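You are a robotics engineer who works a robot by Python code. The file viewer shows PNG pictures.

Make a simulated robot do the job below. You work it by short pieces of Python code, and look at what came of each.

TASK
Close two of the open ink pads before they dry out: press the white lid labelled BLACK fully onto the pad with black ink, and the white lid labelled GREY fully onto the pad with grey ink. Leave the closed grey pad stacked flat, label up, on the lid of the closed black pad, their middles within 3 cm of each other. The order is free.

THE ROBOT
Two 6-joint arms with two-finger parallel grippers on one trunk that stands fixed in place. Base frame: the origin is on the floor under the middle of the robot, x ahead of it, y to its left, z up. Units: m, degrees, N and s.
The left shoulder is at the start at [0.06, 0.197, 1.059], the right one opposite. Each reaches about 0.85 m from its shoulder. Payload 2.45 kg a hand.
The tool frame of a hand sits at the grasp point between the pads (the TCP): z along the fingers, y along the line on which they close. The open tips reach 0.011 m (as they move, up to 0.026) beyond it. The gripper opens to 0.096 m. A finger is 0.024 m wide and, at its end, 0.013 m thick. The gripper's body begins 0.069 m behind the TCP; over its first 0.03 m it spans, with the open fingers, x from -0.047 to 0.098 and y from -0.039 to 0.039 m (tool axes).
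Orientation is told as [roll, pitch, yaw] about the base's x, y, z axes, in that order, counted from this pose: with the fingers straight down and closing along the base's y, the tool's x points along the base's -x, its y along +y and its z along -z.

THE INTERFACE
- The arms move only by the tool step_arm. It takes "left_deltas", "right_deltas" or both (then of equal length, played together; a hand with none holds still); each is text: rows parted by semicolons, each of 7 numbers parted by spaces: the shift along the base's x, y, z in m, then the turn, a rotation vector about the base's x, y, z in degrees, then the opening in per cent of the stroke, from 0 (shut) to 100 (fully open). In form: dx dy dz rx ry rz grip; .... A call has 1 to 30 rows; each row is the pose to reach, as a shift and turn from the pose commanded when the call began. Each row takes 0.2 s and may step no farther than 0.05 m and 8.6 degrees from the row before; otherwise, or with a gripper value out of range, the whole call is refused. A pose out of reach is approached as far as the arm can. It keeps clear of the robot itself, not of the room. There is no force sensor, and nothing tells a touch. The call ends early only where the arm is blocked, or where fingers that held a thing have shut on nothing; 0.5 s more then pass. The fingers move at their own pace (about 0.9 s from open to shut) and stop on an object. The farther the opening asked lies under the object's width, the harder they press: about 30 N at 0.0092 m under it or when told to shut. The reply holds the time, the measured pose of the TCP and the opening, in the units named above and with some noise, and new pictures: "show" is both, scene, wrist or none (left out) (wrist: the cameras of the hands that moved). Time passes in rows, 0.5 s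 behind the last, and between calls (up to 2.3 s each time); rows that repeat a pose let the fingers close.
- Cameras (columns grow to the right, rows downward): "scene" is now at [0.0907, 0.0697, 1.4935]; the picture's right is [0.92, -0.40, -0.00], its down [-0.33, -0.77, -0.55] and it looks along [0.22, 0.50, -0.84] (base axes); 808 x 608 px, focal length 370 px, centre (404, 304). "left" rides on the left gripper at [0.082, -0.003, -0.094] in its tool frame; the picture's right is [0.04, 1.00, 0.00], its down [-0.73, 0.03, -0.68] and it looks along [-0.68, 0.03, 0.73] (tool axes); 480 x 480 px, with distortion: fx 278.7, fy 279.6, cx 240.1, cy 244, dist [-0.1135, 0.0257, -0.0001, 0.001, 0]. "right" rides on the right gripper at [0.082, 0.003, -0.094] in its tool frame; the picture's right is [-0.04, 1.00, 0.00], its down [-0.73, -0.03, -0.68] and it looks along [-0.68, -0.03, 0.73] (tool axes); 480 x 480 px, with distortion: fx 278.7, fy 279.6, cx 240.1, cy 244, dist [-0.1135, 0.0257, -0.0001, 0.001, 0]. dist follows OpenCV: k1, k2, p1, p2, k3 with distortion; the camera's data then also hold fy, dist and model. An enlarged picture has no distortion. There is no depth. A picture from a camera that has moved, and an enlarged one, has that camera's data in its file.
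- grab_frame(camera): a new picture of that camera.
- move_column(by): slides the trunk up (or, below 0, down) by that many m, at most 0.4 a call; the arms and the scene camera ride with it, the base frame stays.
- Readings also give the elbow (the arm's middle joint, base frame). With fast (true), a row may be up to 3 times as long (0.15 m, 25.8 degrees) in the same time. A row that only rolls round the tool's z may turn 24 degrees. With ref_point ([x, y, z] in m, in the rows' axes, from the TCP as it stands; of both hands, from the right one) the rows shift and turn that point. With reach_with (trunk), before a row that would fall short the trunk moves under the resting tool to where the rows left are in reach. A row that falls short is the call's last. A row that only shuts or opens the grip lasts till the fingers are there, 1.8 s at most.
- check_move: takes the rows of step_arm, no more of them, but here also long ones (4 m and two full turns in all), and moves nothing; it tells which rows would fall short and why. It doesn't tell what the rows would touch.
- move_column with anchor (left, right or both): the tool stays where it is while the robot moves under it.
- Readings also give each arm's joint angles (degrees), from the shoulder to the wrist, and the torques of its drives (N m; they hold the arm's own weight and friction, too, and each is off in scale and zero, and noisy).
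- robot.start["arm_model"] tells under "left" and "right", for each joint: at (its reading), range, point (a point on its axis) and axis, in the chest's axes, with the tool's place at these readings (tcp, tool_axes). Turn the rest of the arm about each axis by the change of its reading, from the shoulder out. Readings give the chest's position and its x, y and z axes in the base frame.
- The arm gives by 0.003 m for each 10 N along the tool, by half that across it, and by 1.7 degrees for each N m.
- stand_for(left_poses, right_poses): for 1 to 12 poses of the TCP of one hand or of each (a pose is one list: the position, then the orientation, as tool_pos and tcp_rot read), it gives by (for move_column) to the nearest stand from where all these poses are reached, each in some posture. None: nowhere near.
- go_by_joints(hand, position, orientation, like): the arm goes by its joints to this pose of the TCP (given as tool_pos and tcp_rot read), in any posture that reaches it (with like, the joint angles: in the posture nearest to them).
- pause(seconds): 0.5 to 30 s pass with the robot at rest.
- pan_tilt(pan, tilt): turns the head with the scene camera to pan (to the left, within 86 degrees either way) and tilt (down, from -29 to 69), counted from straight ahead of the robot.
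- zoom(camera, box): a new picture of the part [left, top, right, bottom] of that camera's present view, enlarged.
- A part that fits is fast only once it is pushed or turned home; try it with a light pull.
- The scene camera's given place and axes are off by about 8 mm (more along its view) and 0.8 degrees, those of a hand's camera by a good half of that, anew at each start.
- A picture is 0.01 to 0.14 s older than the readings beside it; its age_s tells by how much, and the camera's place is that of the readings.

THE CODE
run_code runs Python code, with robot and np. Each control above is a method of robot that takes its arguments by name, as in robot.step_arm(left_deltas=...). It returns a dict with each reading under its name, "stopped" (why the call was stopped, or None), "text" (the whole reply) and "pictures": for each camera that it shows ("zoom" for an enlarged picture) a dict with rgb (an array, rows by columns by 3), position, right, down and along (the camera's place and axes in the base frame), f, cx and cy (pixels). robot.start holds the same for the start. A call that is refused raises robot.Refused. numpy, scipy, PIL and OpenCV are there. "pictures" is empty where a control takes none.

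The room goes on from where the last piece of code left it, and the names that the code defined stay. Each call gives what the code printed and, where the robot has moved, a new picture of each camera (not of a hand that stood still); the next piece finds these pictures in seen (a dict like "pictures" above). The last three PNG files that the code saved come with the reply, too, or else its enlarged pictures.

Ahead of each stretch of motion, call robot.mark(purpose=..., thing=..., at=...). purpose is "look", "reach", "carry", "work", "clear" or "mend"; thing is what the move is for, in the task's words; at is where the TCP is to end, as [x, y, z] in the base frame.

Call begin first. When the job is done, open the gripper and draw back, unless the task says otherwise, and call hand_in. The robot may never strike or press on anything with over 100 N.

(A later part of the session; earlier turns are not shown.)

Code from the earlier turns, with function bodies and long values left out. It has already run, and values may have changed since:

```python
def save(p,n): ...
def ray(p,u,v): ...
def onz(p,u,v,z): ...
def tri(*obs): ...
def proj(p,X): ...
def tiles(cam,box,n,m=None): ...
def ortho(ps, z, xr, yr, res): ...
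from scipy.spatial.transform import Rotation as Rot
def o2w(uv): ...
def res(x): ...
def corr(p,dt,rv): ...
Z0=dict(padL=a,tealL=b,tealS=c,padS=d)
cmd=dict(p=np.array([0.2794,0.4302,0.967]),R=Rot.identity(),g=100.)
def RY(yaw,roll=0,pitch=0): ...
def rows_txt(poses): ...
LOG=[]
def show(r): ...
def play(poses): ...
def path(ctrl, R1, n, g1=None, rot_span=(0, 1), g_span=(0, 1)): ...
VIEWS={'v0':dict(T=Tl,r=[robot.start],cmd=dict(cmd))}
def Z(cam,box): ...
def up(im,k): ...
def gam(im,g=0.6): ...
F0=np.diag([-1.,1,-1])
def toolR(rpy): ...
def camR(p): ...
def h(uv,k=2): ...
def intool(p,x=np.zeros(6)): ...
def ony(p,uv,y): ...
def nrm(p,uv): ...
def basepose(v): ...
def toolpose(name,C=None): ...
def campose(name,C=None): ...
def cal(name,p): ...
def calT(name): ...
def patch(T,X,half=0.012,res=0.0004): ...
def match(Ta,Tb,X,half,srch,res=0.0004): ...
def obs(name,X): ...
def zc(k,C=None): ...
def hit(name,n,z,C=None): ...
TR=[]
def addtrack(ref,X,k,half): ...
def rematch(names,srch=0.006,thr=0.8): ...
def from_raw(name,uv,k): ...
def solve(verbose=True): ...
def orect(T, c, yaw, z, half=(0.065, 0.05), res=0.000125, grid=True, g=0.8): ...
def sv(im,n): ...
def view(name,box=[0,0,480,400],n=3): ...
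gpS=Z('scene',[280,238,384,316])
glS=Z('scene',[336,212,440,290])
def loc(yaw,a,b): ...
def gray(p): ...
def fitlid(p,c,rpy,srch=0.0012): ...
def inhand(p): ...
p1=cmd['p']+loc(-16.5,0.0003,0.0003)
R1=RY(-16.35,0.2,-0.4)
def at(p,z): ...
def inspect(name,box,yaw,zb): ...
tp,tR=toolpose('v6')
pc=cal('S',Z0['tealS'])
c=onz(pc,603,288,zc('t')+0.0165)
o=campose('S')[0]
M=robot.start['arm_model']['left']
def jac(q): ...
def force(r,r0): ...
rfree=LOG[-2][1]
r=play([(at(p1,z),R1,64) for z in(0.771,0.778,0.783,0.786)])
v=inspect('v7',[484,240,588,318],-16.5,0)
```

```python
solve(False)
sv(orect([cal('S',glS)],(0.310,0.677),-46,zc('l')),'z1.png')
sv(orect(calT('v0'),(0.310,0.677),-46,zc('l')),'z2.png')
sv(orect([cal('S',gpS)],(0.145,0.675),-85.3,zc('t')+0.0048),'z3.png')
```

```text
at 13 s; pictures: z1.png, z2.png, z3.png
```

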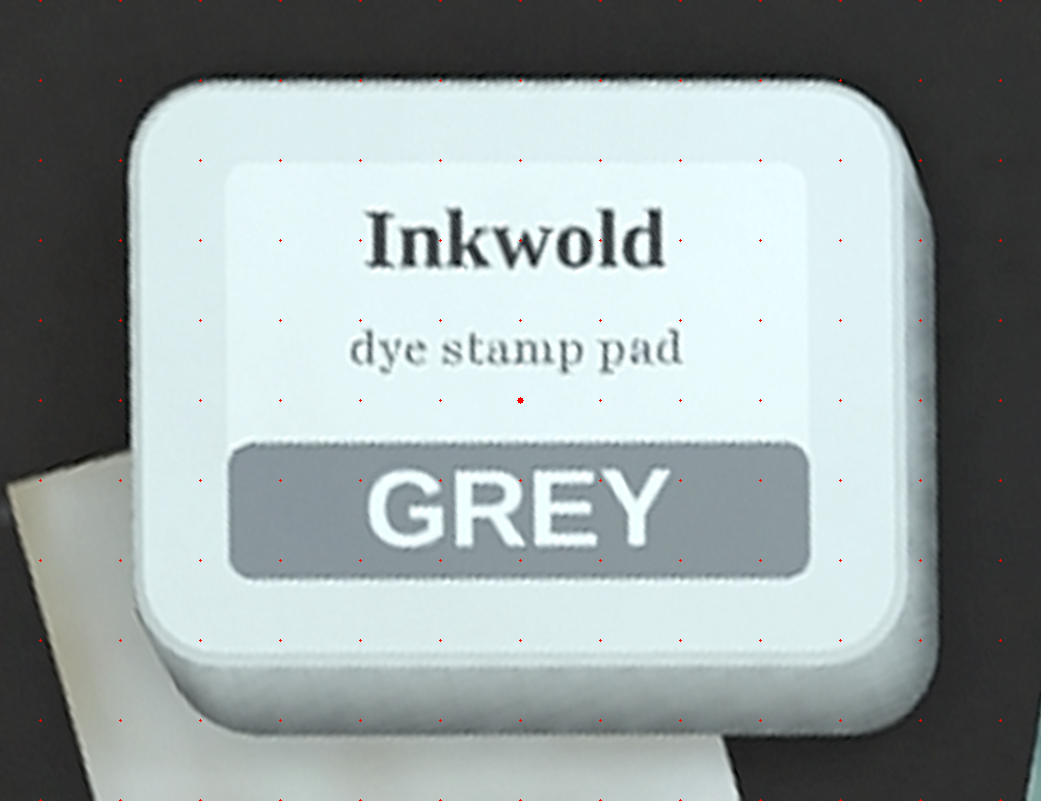

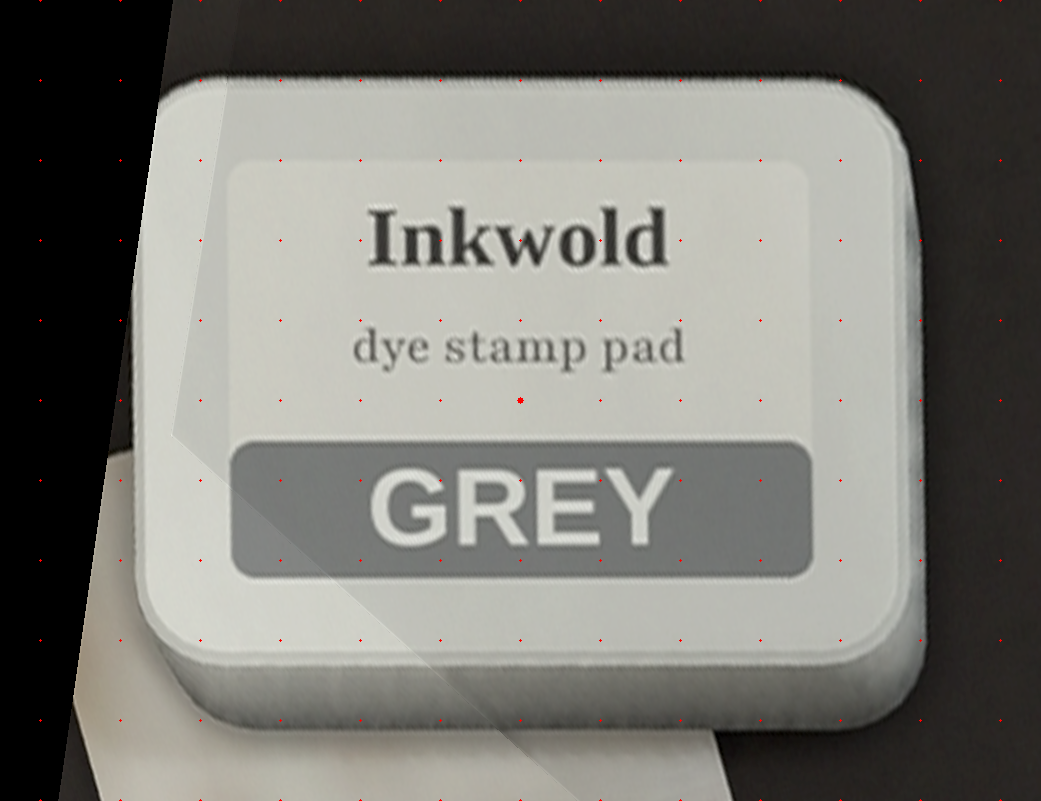

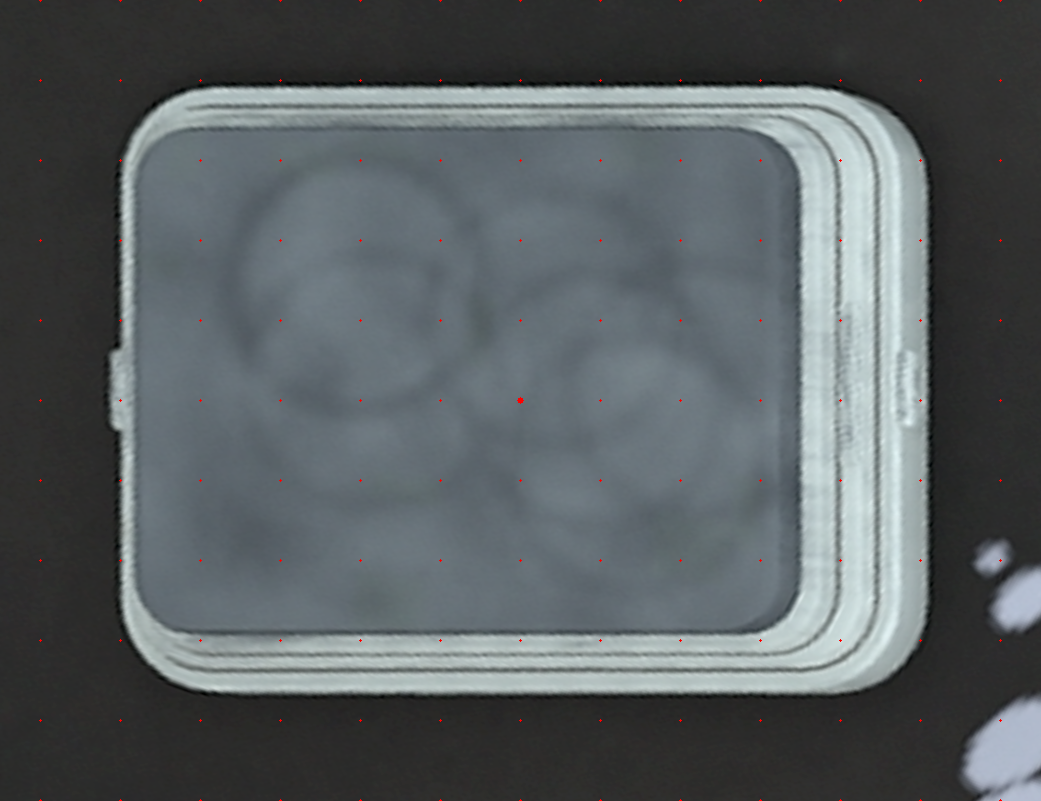

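```python
robot.mark(purpose='carry',thing='closed black pad',at=list(at(p1,0.7765)))
R2=RY(-16.35,0.5,-0.7)
r=play([(at(p1,0.782),R2,64),(at(p1,0.778),R2,64),(at(p1,0.7765),R2,64)])
robot.mark(purpose='clear',thing='closed black pad',at=list(at(p1,0.7765)))
r=play([(at(p1,0.7765),R2,88)])
tgt=[0.3122,0.6791,0.780]
ps=path([at(p1,0.90),[0.50,0.53,0.90],[0.3122,0.6791,0.90],tgt],RY(-45.9),15,rot_span=(0.1,0.85))
ck=robot.check_move(left_deltas=rows_txt(ps))['text'];print(ck);print(np.array([p[0] for p in ps]))
assert 'every row' in ck
robot.mark(purpose='reach',thing='white lid labelled GREY',at=tgt)
r=play(ps)
v=view('v8');v['lid']=Z('left',[110,60,350,300])
print(fitlid(inhand(v['lid']),[0,0,-0.0205],[0,0,0],0.002));print(toolpose('v8')[0])
sv(orect([cal('v8',v['lid'])],toolpose('v8')[0],-45.8,zc('l')),'z1.png')
bkS=Z('scene',[484,240,588,318]);sv(orect([cal('S',bkS)],(0.599,0.437),-16.5,zc('m')+0.0168),'z2.png')
```

```text
cmd [0.5987 0.4371 0.7765] [  0.5   -0.7  -16.35] 64
t 14.6 stopped None pos [0.6, 0.4375, 0.7795] rot [0.6, -0.7, -16.3] w 0.0748
 q [24.5, 63.3, 0.0, 51.8, -21.7, 57.1, -30.2] tq [-4.83, -14.14, 0.26, -4.44, -0.04, 0.07, -0.08] chest [0.0012, 0.0003, 1.0573]
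cmd [0.5987 0.4371 0.7765] [  0.5   -0.7  -16.35] 88
t 15.3 stopped None pos [0.5995, 0.4363, 0.777] rot [0.6, -0.7, -16.3] w 0.084
 q [24.5, 63.6, 0.0, 51.7, -21.7, 57.1, -30.3] tq [-4.84, -15.66, 0.31, -5.54, -0.11, -0.14, 0.02] chest [0.0012, 0.0004, 1.0572]
every row is in reach
[[0.5986 0.4372 0.7818]
 [0.5975 0.4382 0.7972]
 [0.5921 0.4432 0.8211]
 [0.5771 0.4567 0.8477]
 [0.551  0.4799 0.8682]
 [0.5176 0.5089 0.88  ]
 [0.4804 0.5406 0.8846]
 [0.442  0.5729 0.8832]
 [0.4046 0.604  0.8762]
 [0.3705 0.632  0.8636]
 [0.3424 0.6548 0.8455]
 [0.3233 0.6703 0.8228]
 [0.3145 0.6773 0.8005]
 [0.3123 0.679  0.7852]
 [0.3122 0.6791 0.78  ]]
Traceback (most recent call last):
  File "code20", line 12, in <module>
    r=play(ps)
  File "code6", line 10, in play
    r=robot.step_arm(left_deltas=rows_txt(poses))
Refused: row 8 steps farther than a row can; nothing moved
at 15 s; pictures: scene, left
```

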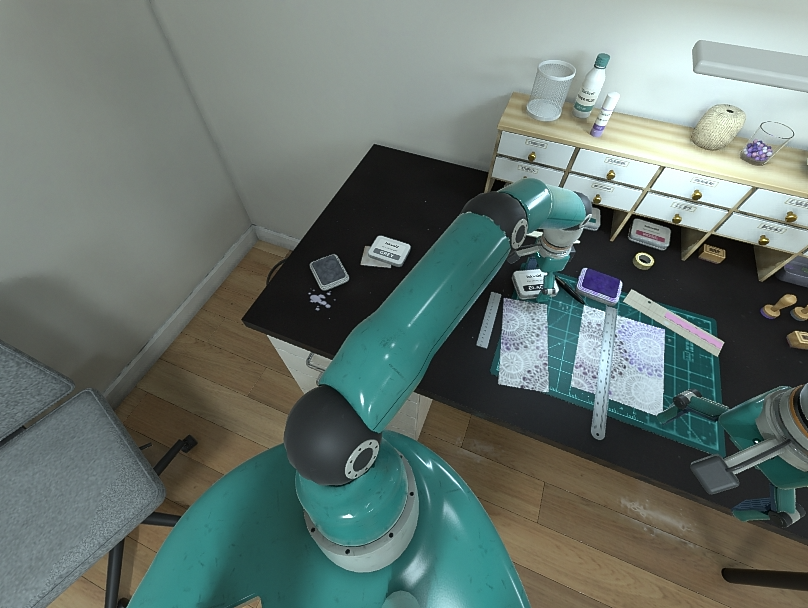

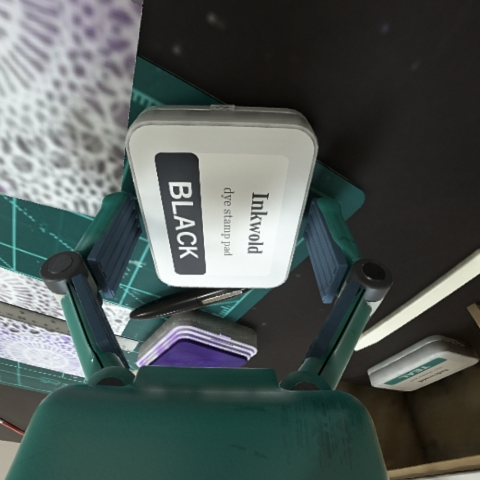

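```python
print('black lid in hand frame',fitlid(inhand(Z('left',[110,70,350,310])),[0,0.001,-0.0065],[-0.7,0.8,0],0.002))
tgt=[0.3122,0.6791,0.780]
ps=path([at(p1,0.90),[0.50,0.53,0.90],[0.3122,0.6791,0.90],tgt],RY(-45.9),16,rot_span=(0.1,0.85))
robot.mark(purpose='reach',thing='white lid labelled GREY',at=tgt)
r=play(ps)
v=view('v8');v['lid']=Z('left',[110,60,350,300])
print(fitlid(inhand(v['lid']),[0,0,-0.0205],[0,0,0],0.002));print(toolpose('v8')[0])
sv(orect([cal('v8',v['lid'])],toolpose('v8')[0],-45.8,zc('l')),'z1.png')
bkS=Z('scene',[484,240,588,318]);sv(orect([cal('S',bkS)],(0.599,0.437),-16.5,zc('m')+0.0168),'z2.png')
```

```text
black lid in hand frame (array([-0.0009,  0.0004, -0.0049]), array([ 1.0345,  1.6583, -0.2047]), 0.12)
cmd [0.3122 0.6791 0.78  ] [  0.    0.  -45.9] 88.0
t 18.8 stopped None pos [0.313, 0.6784, 0.7827] rot [-0.1, -0.4, -45.9] w 0.084
 q [61.9, 45.6, 0.0, 70.6, -12.5, 46.8, -100.6] tq [-2.08, -15.28, 0.3, -5.26, -0.14, -0.11, 0.04] chest [0.0011, 0.0005, 1.0572]
(array([-0.0023, -0.0014, -0.0178]), array([1.0661, 1.2756, 0.7736]), 0.14)
[0.3128 0.6787 0.7816]
at 19 s; pictures: scene, left, z1.png, z2.png
```

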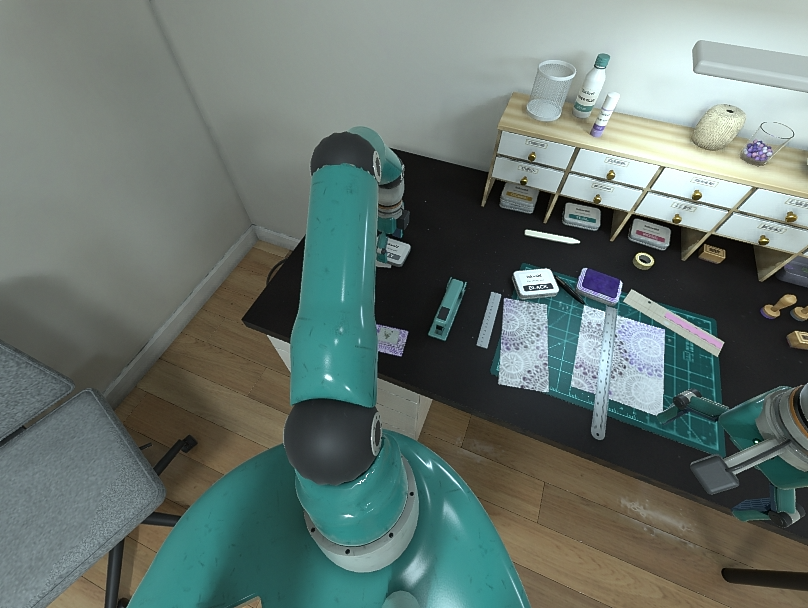

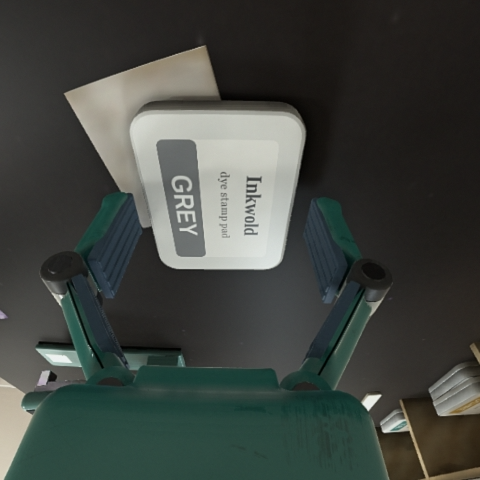

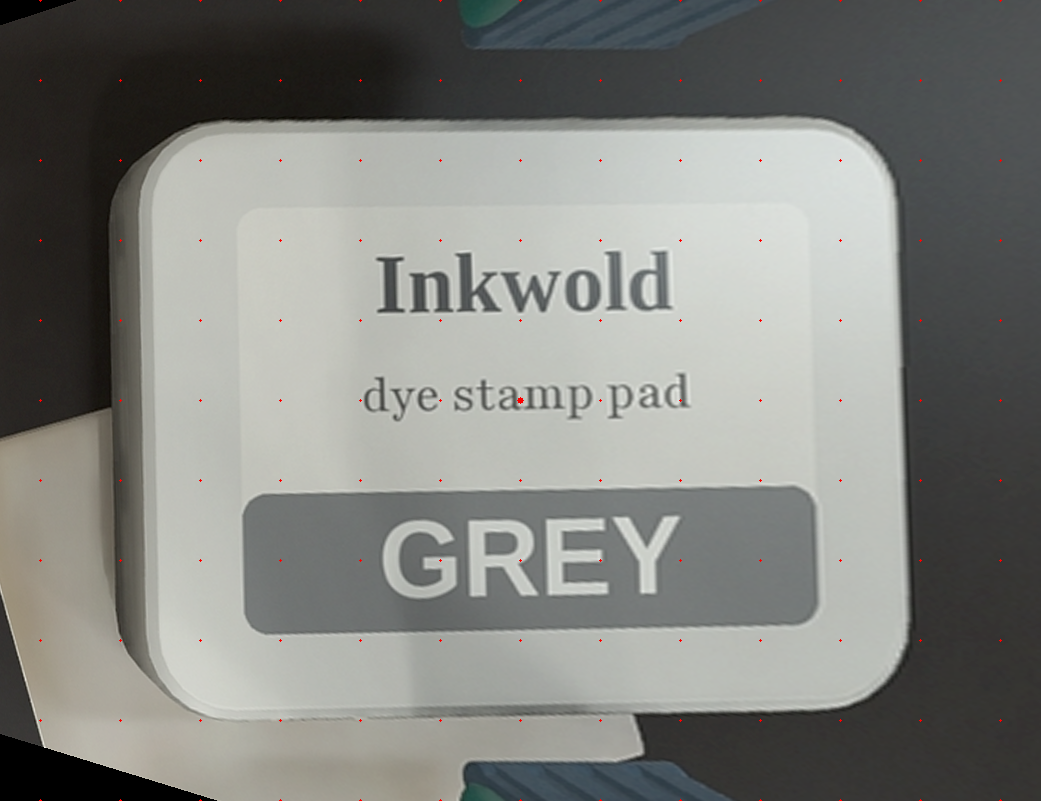

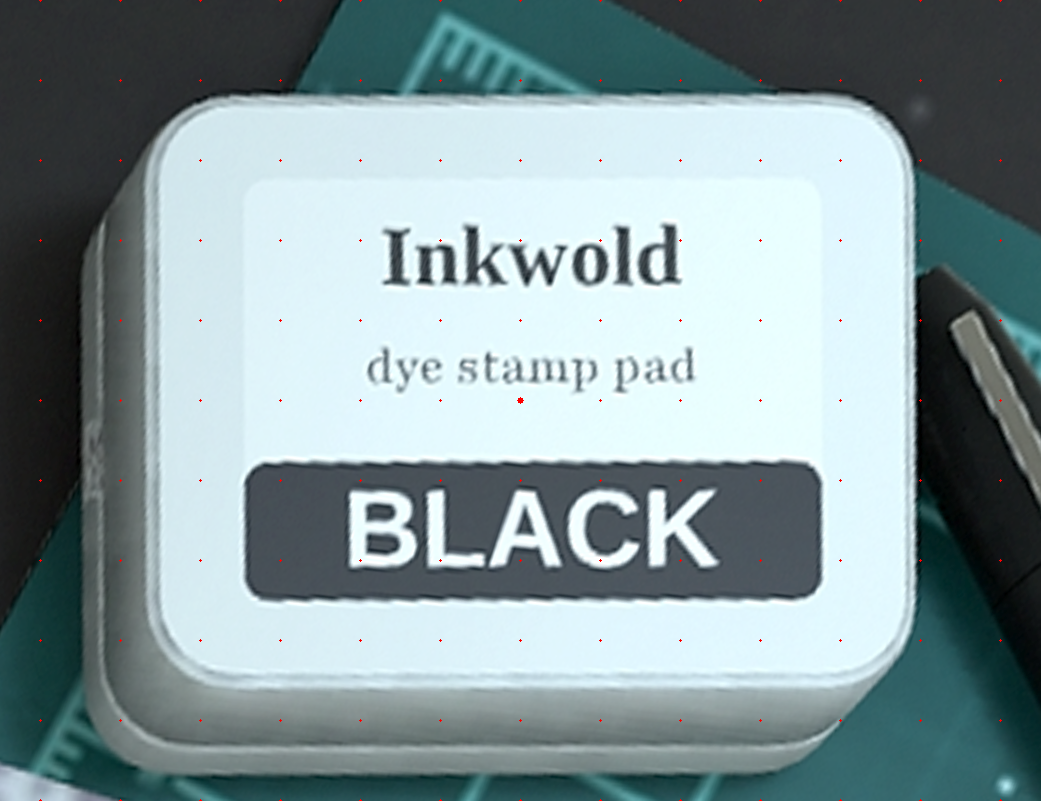

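```python
z=Z('left',[110,60,350,300]);print(z['position'],v['lid']['position'])
for im in(v['lid'],z):print(fitlid(inhand(im),[0.0007,-0.002,-0.0212],[0,0.3,0.8],0.0009))
sv(orect([inhand(z)],(0,0),0,-0.0212),'z1.png')
```

```text
[0.2531 0.7361 0.874 ] [0.2531 0.7361 0.874 ]
(array([-0.    , -0.0018, -0.0204]), array([-0.9325,  1.5675,  0.6424]), 0.028)
(array([-0.    , -0.0018, -0.0204]), array([-0.9563,  1.5767,  0.6386]), 0.027)
at 19 s; pictures: z1.png
```

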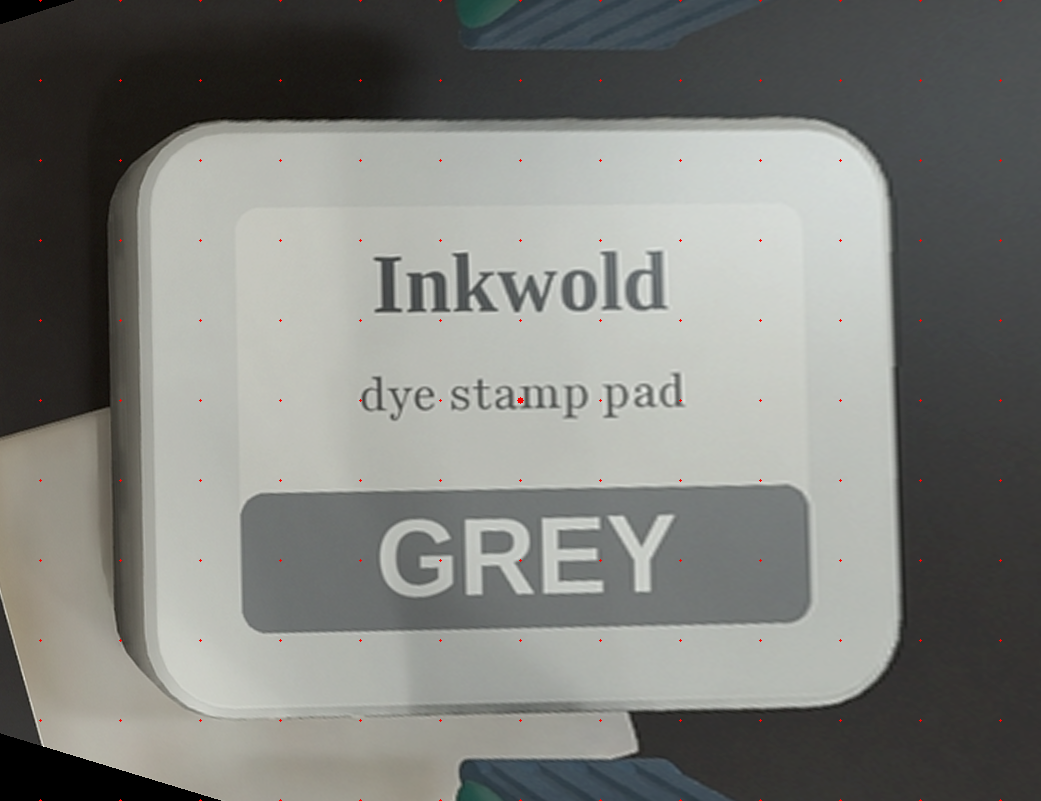

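```python
tgt=cmd['p']+loc(-45.8,0.0001,-0.0016);tgt[2]=0.7692
robot.mark(purpose='reach',thing='white lid labelled GREY',at=list(tgt))
ps=path([tgt],RY(-45.3,-0.95,1.3),3,g1=84);ps.append((ps[-1][0],ps[-1][1],64))
r=play(ps)
v=view('v9',n=2);v['lid']=Z('left',[110,70,350,310])
print(fitlid(inhand(v['lid']),[0,0,-0.0094],[0,0,0],0.001));print(toolpose('v9')[0])
sv(orect([inhand(v['lid'])],(0,0),0,-0.0094),'z1.png')
```

```text
cmd [0.3111 0.6779 0.7692] [ -0.95   1.3  -45.3 ] 64
t 20.4 stopped None pos [0.3122, 0.6786, 0.7712] rot [-0.8, 1.1, -45.3] w 0.0752
 q [61.5, 46.8, 0.0, 70.6, -15.0, 46.3, -97.8] tq [-2.54, -14.15, 0.22, -5.47, -0.01, -0.06, -0.03] chest [0.0011, 0.0004, 1.0573]
(array([ 0.    , -0.0001, -0.0091]), array([-0.227 ,  0.1275, -0.6246]), 0.027)
[0.3115 0.6783 0.7708]
at 20 s; pictures: scene, left, z1.png
```

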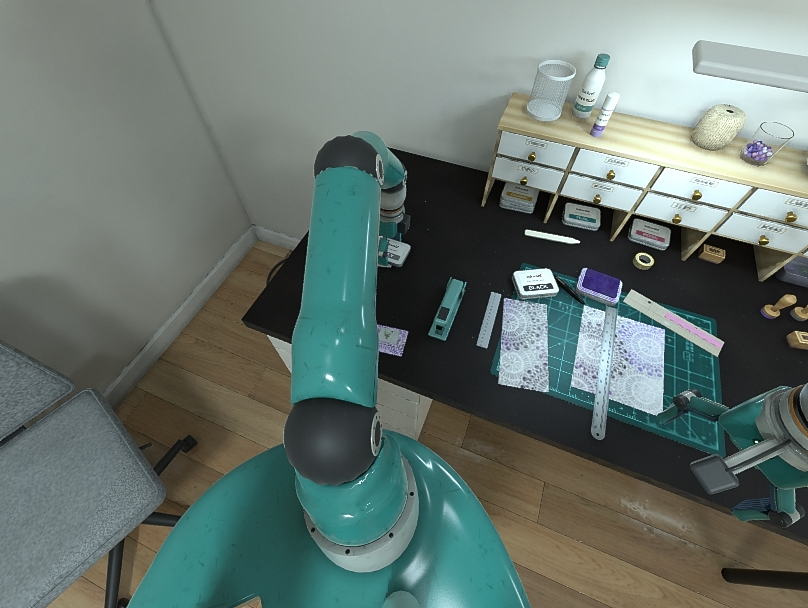

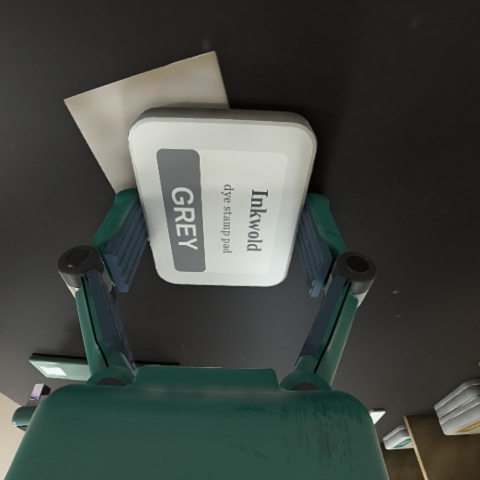

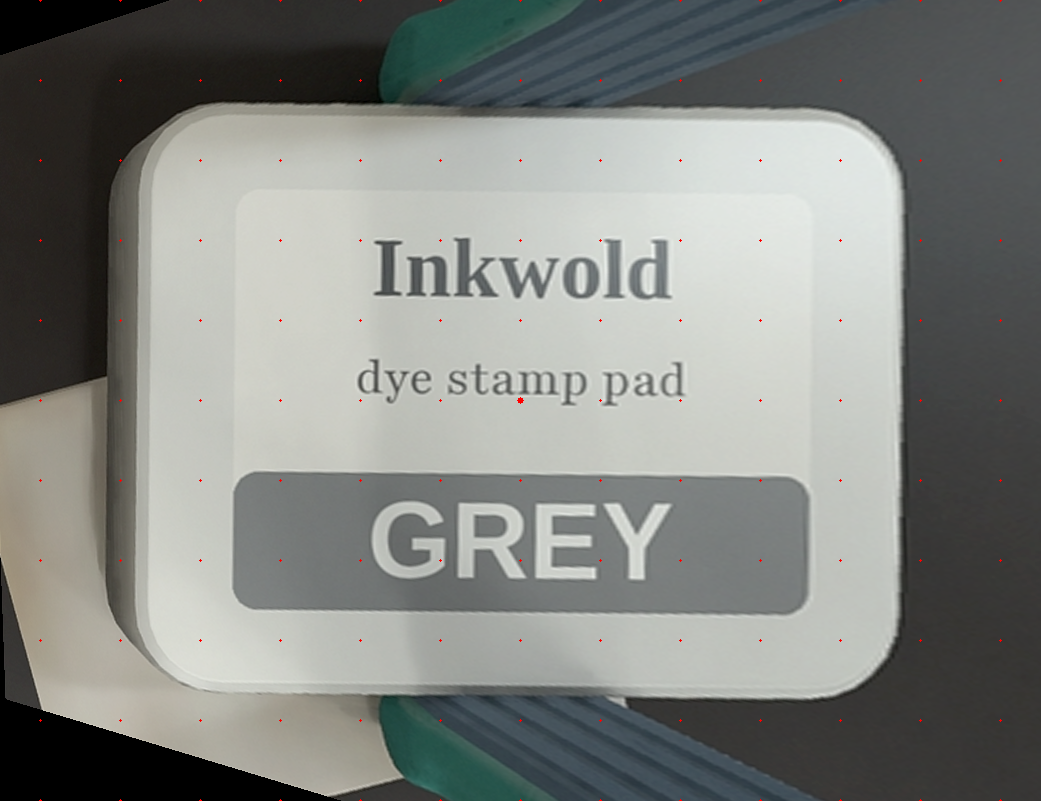

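```python
tgt=[0.146,0.676,0.816]
ps=path([at(cmd['p'],0.85),[0.19,0.677,0.86],tgt],RY(-84.9,0.2,-0.1),10,rot_span=(0.1,1))
ck=robot.check_move(left_deltas=rows_txt(ps))['text'];print(ck);assert 'every row' in ck
robot.mark(purpose='carry',thing='white lid labelled GREY',at=tgt)
r=play(ps)
v=view('v10');v['lid']=Z('left',[110,70,350,310]);v['end']=Z('left',[120,0,340,220])
tp,tR=toolpose('v10');print(tp,Rot.from_matrix(tR@F0).as_euler('xyz',degrees=True))
print(fitlid(inhand(v['lid']),[0,0,-0.0092],[0,0,-0.4],0.001))
sv(orect([cal('v10',v['end'])],tp,-85.3,zc('t')+0.0048),'z1.png')
sv(orect([cal('S',gpS)],tp,-85.3,zc('t')+0.0048),'z2.png')
sv(np.hstack([orect(T,tp+loc(-85.3,0.04,0),-85.3,zc('t'),half=(0.14,0.14),res=0.0004) for T in (calT('v10'),[cal('S',gpS)])]),'z3.png')
```

```text
every row is in reach
cmd [0.146 0.676 0.816] [  0.2  -0.1 -84.9] 64.0
t 22.8 stopped None pos [0.1452, 0.6753, 0.8167] rot [0.1, 0.0, -84.8] w 0.0752
 q [79.4, 31.1, 0.0, 90.9, -5.7, 38.3, -160.3] tq [-0.91, -13.49, 0.24, -4.94, -0.13, -0.12, 0.03] chest [0.0008, -0.0005, 1.0569]
[0.146  0.676  0.8169] [  0.1617  -0.035  -84.7782]
(array([ 0.    , -0.0001, -0.0091]), array([-0.101 ,  0.0896, -0.614 ]), 0.032)
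at 23 s; pictures: scene, left, z1.png, z2.png, z3.png
```

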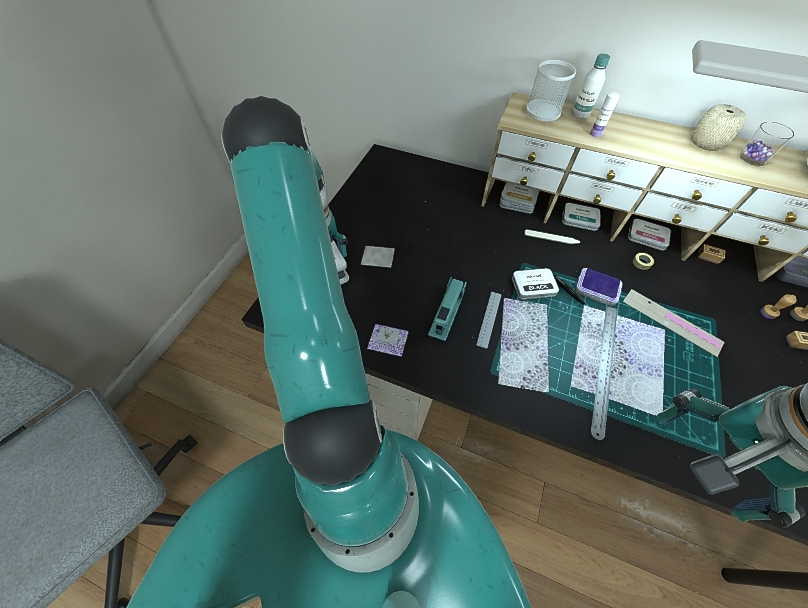

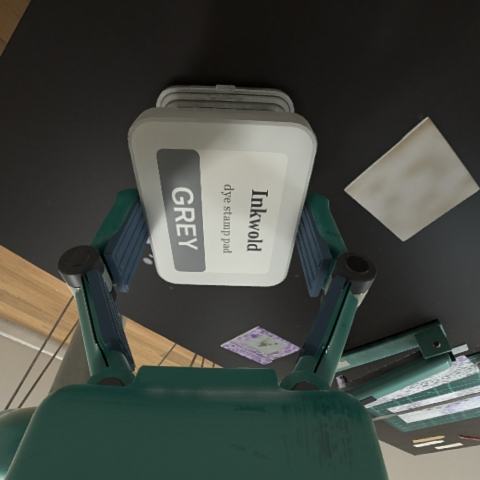

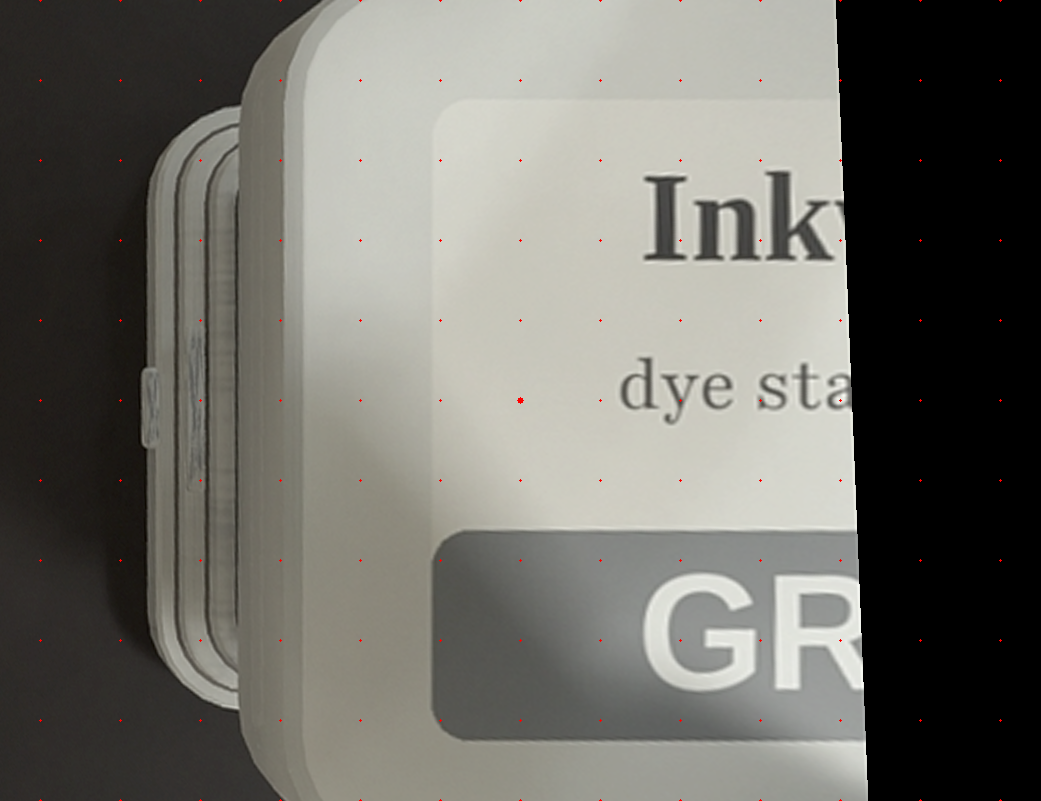

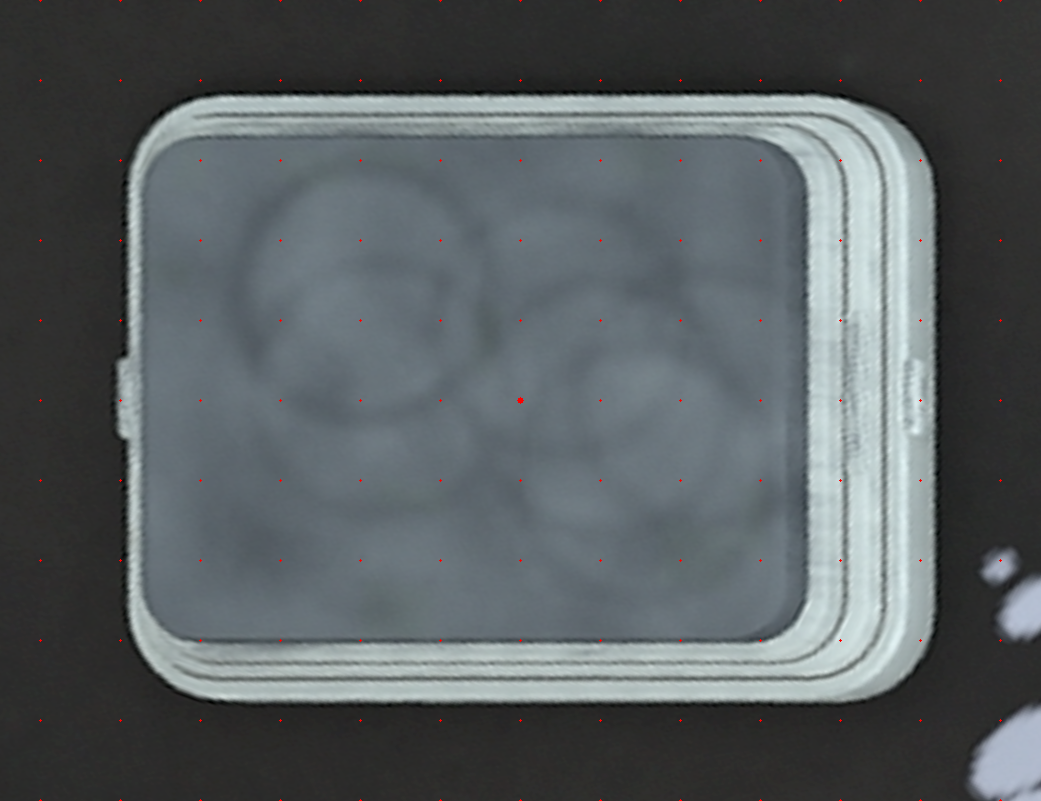

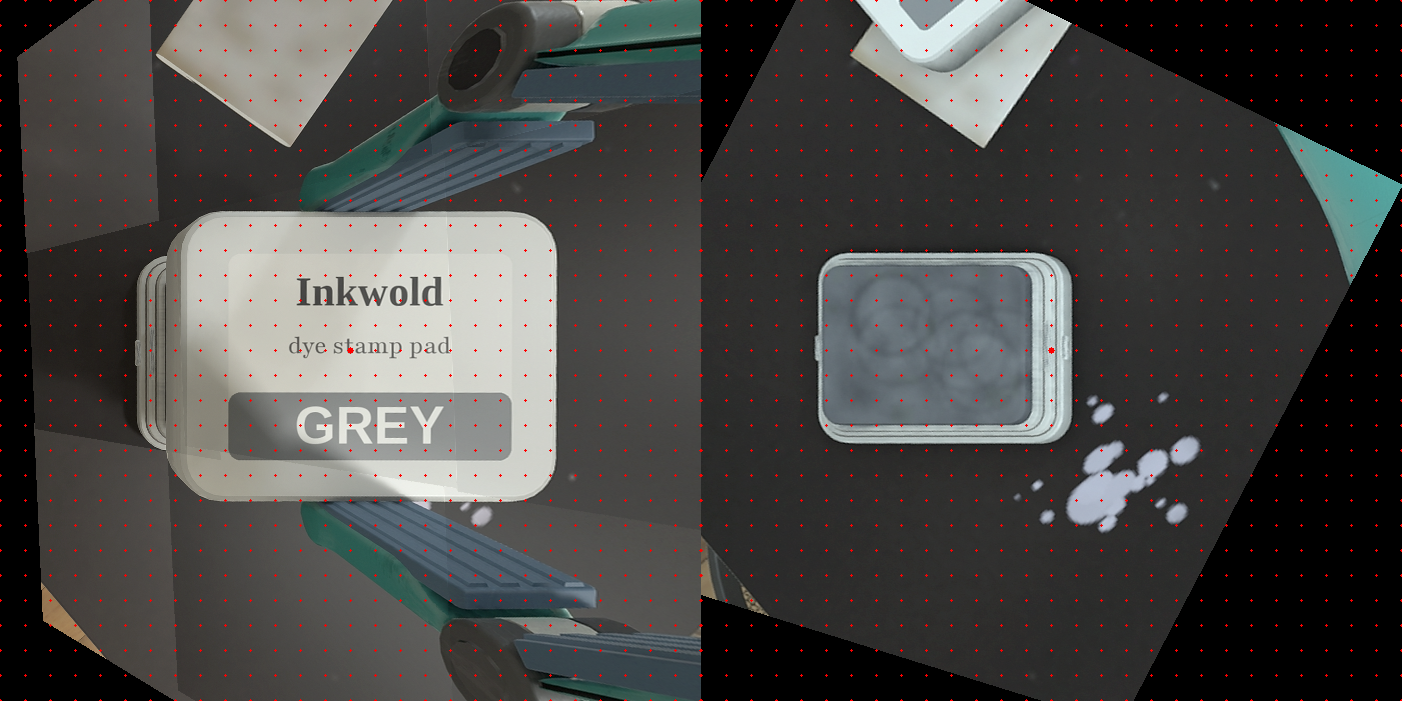

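```python
tgt=at(cmd['p']+loc(-85.3,0.003,-0.0009),0.786)
robot.mark(purpose='carry',thing='white lid labelled GREY',at=list(tgt))
r=play(path([tgt],RY(-84.6,0.15,-0.1),4))
v=view('v11',n=2);v['lid']=Z('left',[110,70,350,310]);v['end']=Z('left',[120,10,330,220])
tp,tR=toolpose('v11');print(tp,Rot.from_matrix(tR@F0).as_euler('xyz',degrees=True))
print(fitlid(inhand(v['lid']),[0,0,-0.0092],[0,0,-0.4],0.001))
sv(orect([cal('v11',v['end'])],tp,-85.1,zc('t')+0.0048,g=0.6),'z1.png')
```

```text
cmd [0.1453 0.6729 0.786 ] [  0.15  -0.1  -84.6 ] 64.0
t 24.2 stopped None pos [0.1463, 0.6724, 0.7873] rot [0.1, 0.0, -84.8] w 0.0752
 q [79.6, 34.5, 0.0, 91.2, -6.1, 34.6, -160.0] tq [-0.31, -13.6, 0.32, -4.88, 0.01, -0.06, -0.05] chest [0.0009, -0.0005, 1.0569]
[0.1459 0.6726 0.7872] [  0.1161  -0.0093 -84.7483]
(array([ 0.    , -0.0001, -0.0091]), array([-0.1214,  0.0924, -0.6105]), 0.031)
at 24 s; pictures: scene, left, z1.png
```

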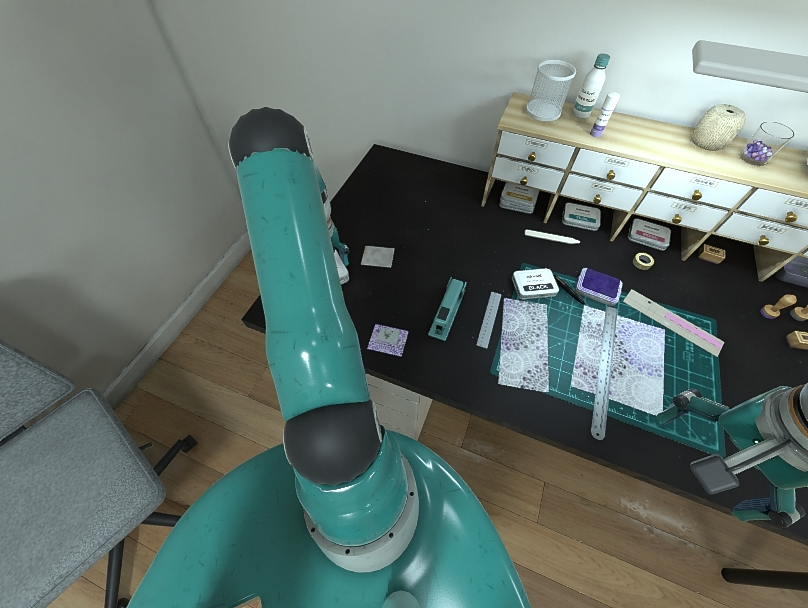

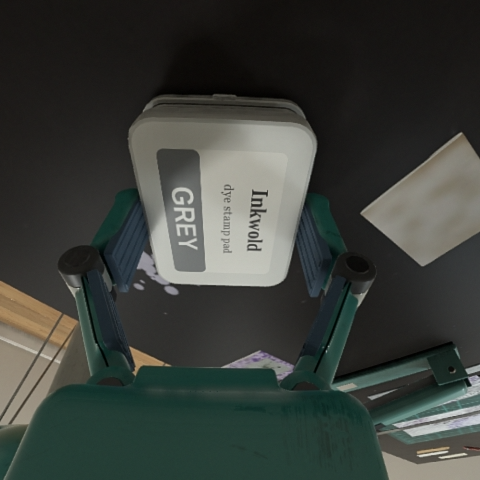

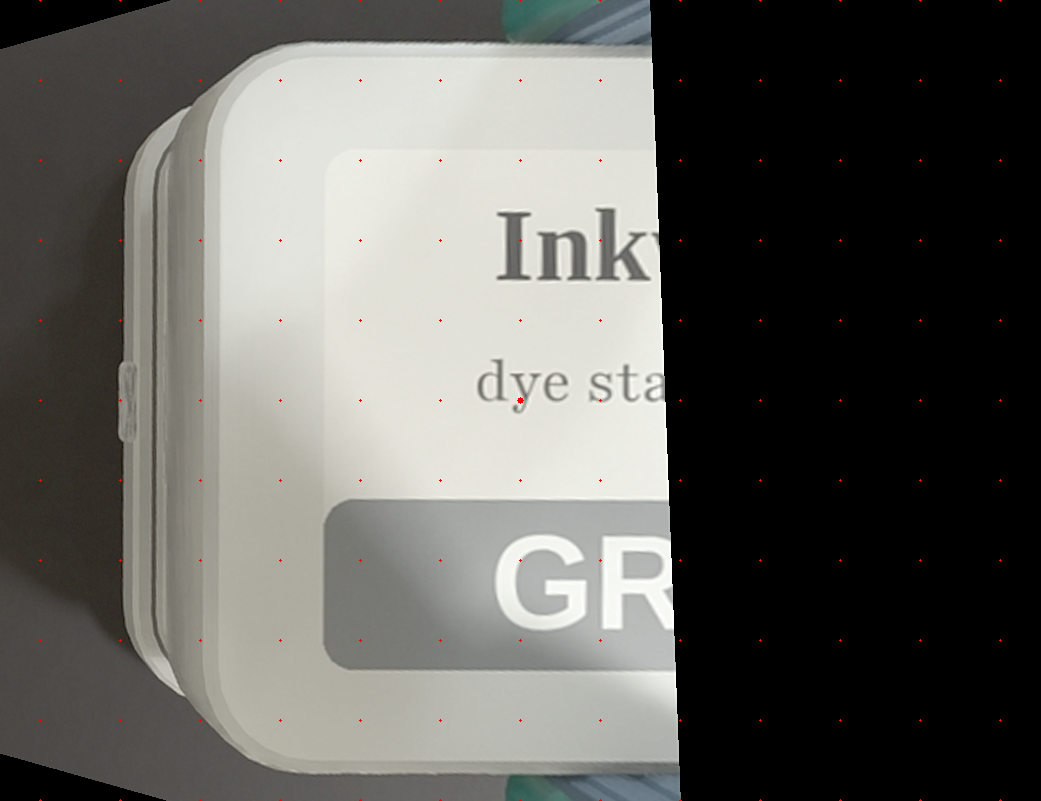

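```python
rfree=LOG[-1][1];p2=cmd['p']+loc(-85.1,0.0002,0);R3=RY(-84.45,0.15,-0.1)
robot.mark(purpose='work',thing='white lid labelled GREY',at=list(at(p2,0.761)))
r=play([(at(p2,z),R3,64) for z in(0.7835,0.780,0.7765,0.773,0.7695,0.766,0.763,0.761)]);print(force(r,rfree))
v=inspect('v12',[296,226,400,304],-85,0)
```

```text
cmd [0.1454 0.6727 0.761 ] [  0.15  -0.1  -84.45] 64
t 26.0 stopped None pos [0.1458, 0.6745, 0.7739] rot [0.1, 0.4, -84.9] w 0.0752
 q [79.7, 36.6, 0.0, 90.5, -6.3, 32.9, -160.0] tq [0.16, -5.46, 0.31, -0.73, -0.2, -0.88, 0.2] chest [0.0004, -0.0012, 1.0573]
[ -0.0675  -0.718  -16.9005]
[0.1458 0.6742 0.7732] [  0.1817   0.3779 -84.8677]
in hand (array([ 0.0002, -0.0001, -0.0076]), array([-0.1216, -0.0722, -0.442 ]), 0.029)
at 26 s; pictures: scene, left, z1.png, z2.png
```

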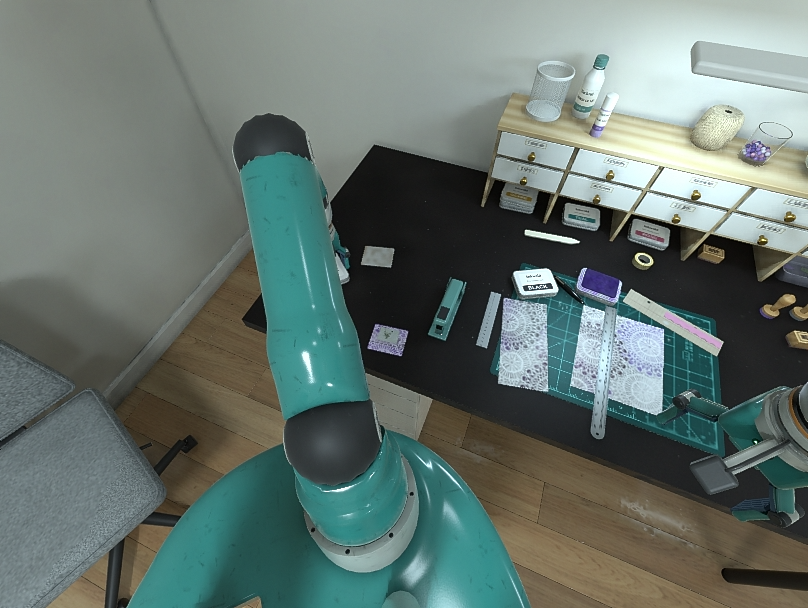

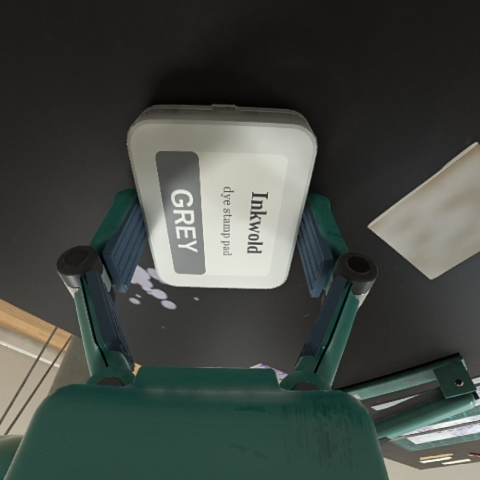

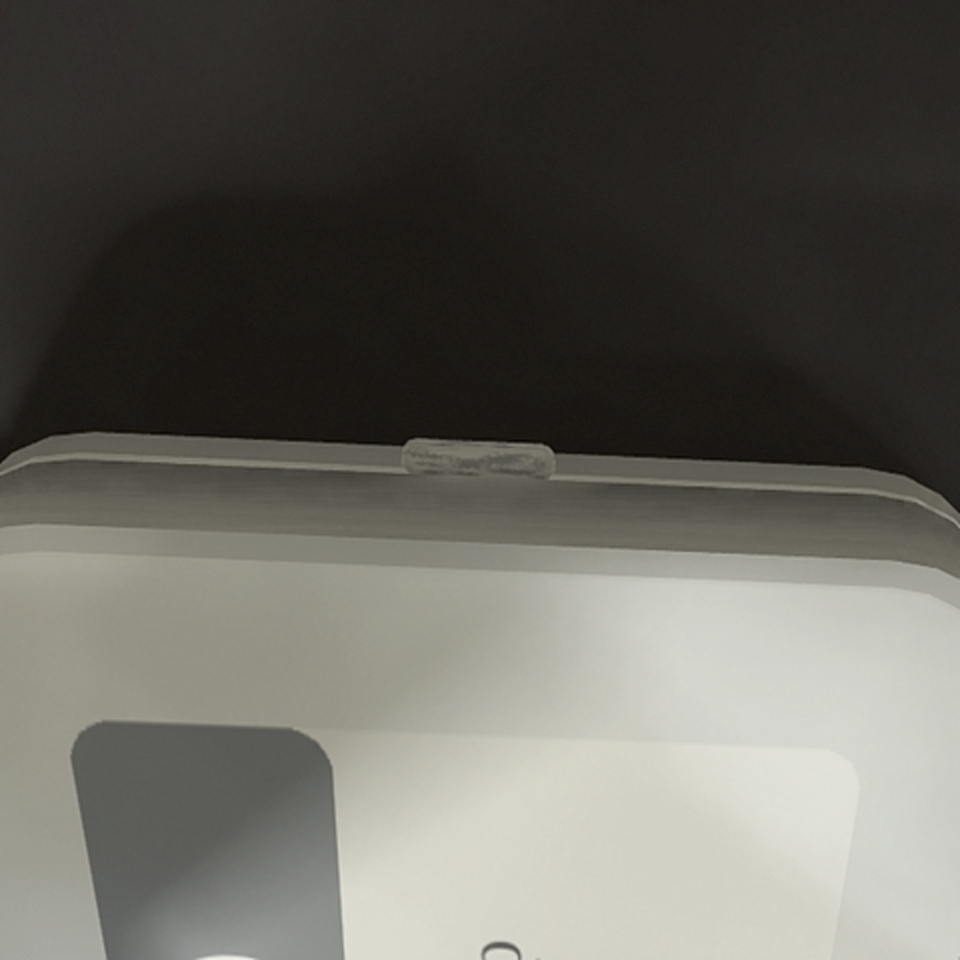

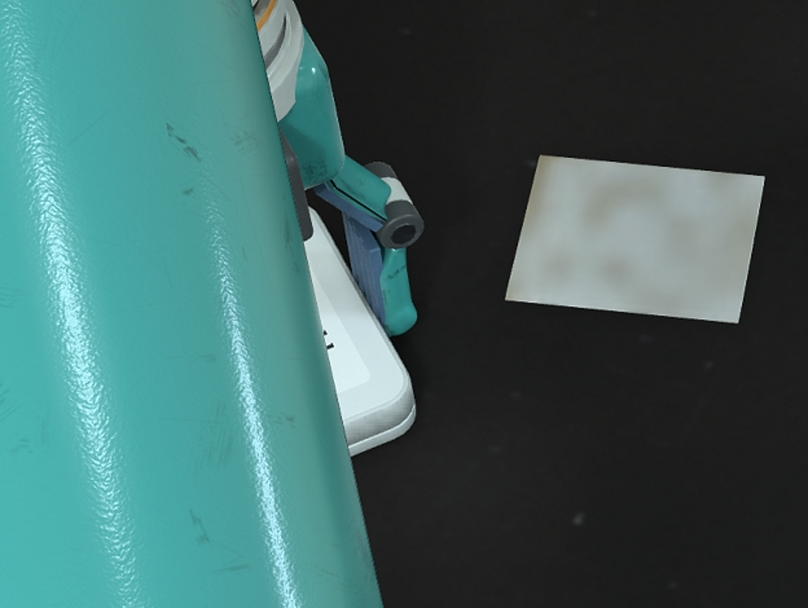

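```python
robot.mark(purpose='work',thing='white lid labelled GREY (light pull)',at=list(at(p2,0.785)))
r=play([(at(p2,z),R3,64) for z in(0.767,0.774,0.781,0.785)]);print(force(r,rfree))
v=inspect('v13',[296,226,400,304],-85,0)
print(fitlid(inhand(v['lid']),[0.0002,0,-0.0077],[0,0,-0.4],0.0009))
```

```text
cmd [0.1454 0.6727 0.785 ] [  0.15  -0.1  -84.45] 64
t 27.2 stopped None pos [0.1454, 0.6721, 0.7861] rot [0.1, 0.0, -84.7] w 0.0752
 q [79.6, 34.5, 0.0, 91.4, -6.1, 34.4, -159.9] tq [-0.21, -13.2, 0.25, -4.52, -0.01, -0.14, -0.06] chest [-0.0006, -0.001, 1.0575]
[-0.1741 -0.2494 -0.7627]
[0.1455 0.6724 0.7863] [  0.0816   0.0282 -84.6459]
in hand (array([-0.0016, -0.0001, -0.0063]), array([ 0.0455,  0.585 , -0.2294]), 0.209)
(array([-0.0003, -0.0001, -0.0063]), array([-0.3642,  1.6271, -0.4358]), 0.158)
at 27 s; pictures: scene, left, z1.png, z2.png
```

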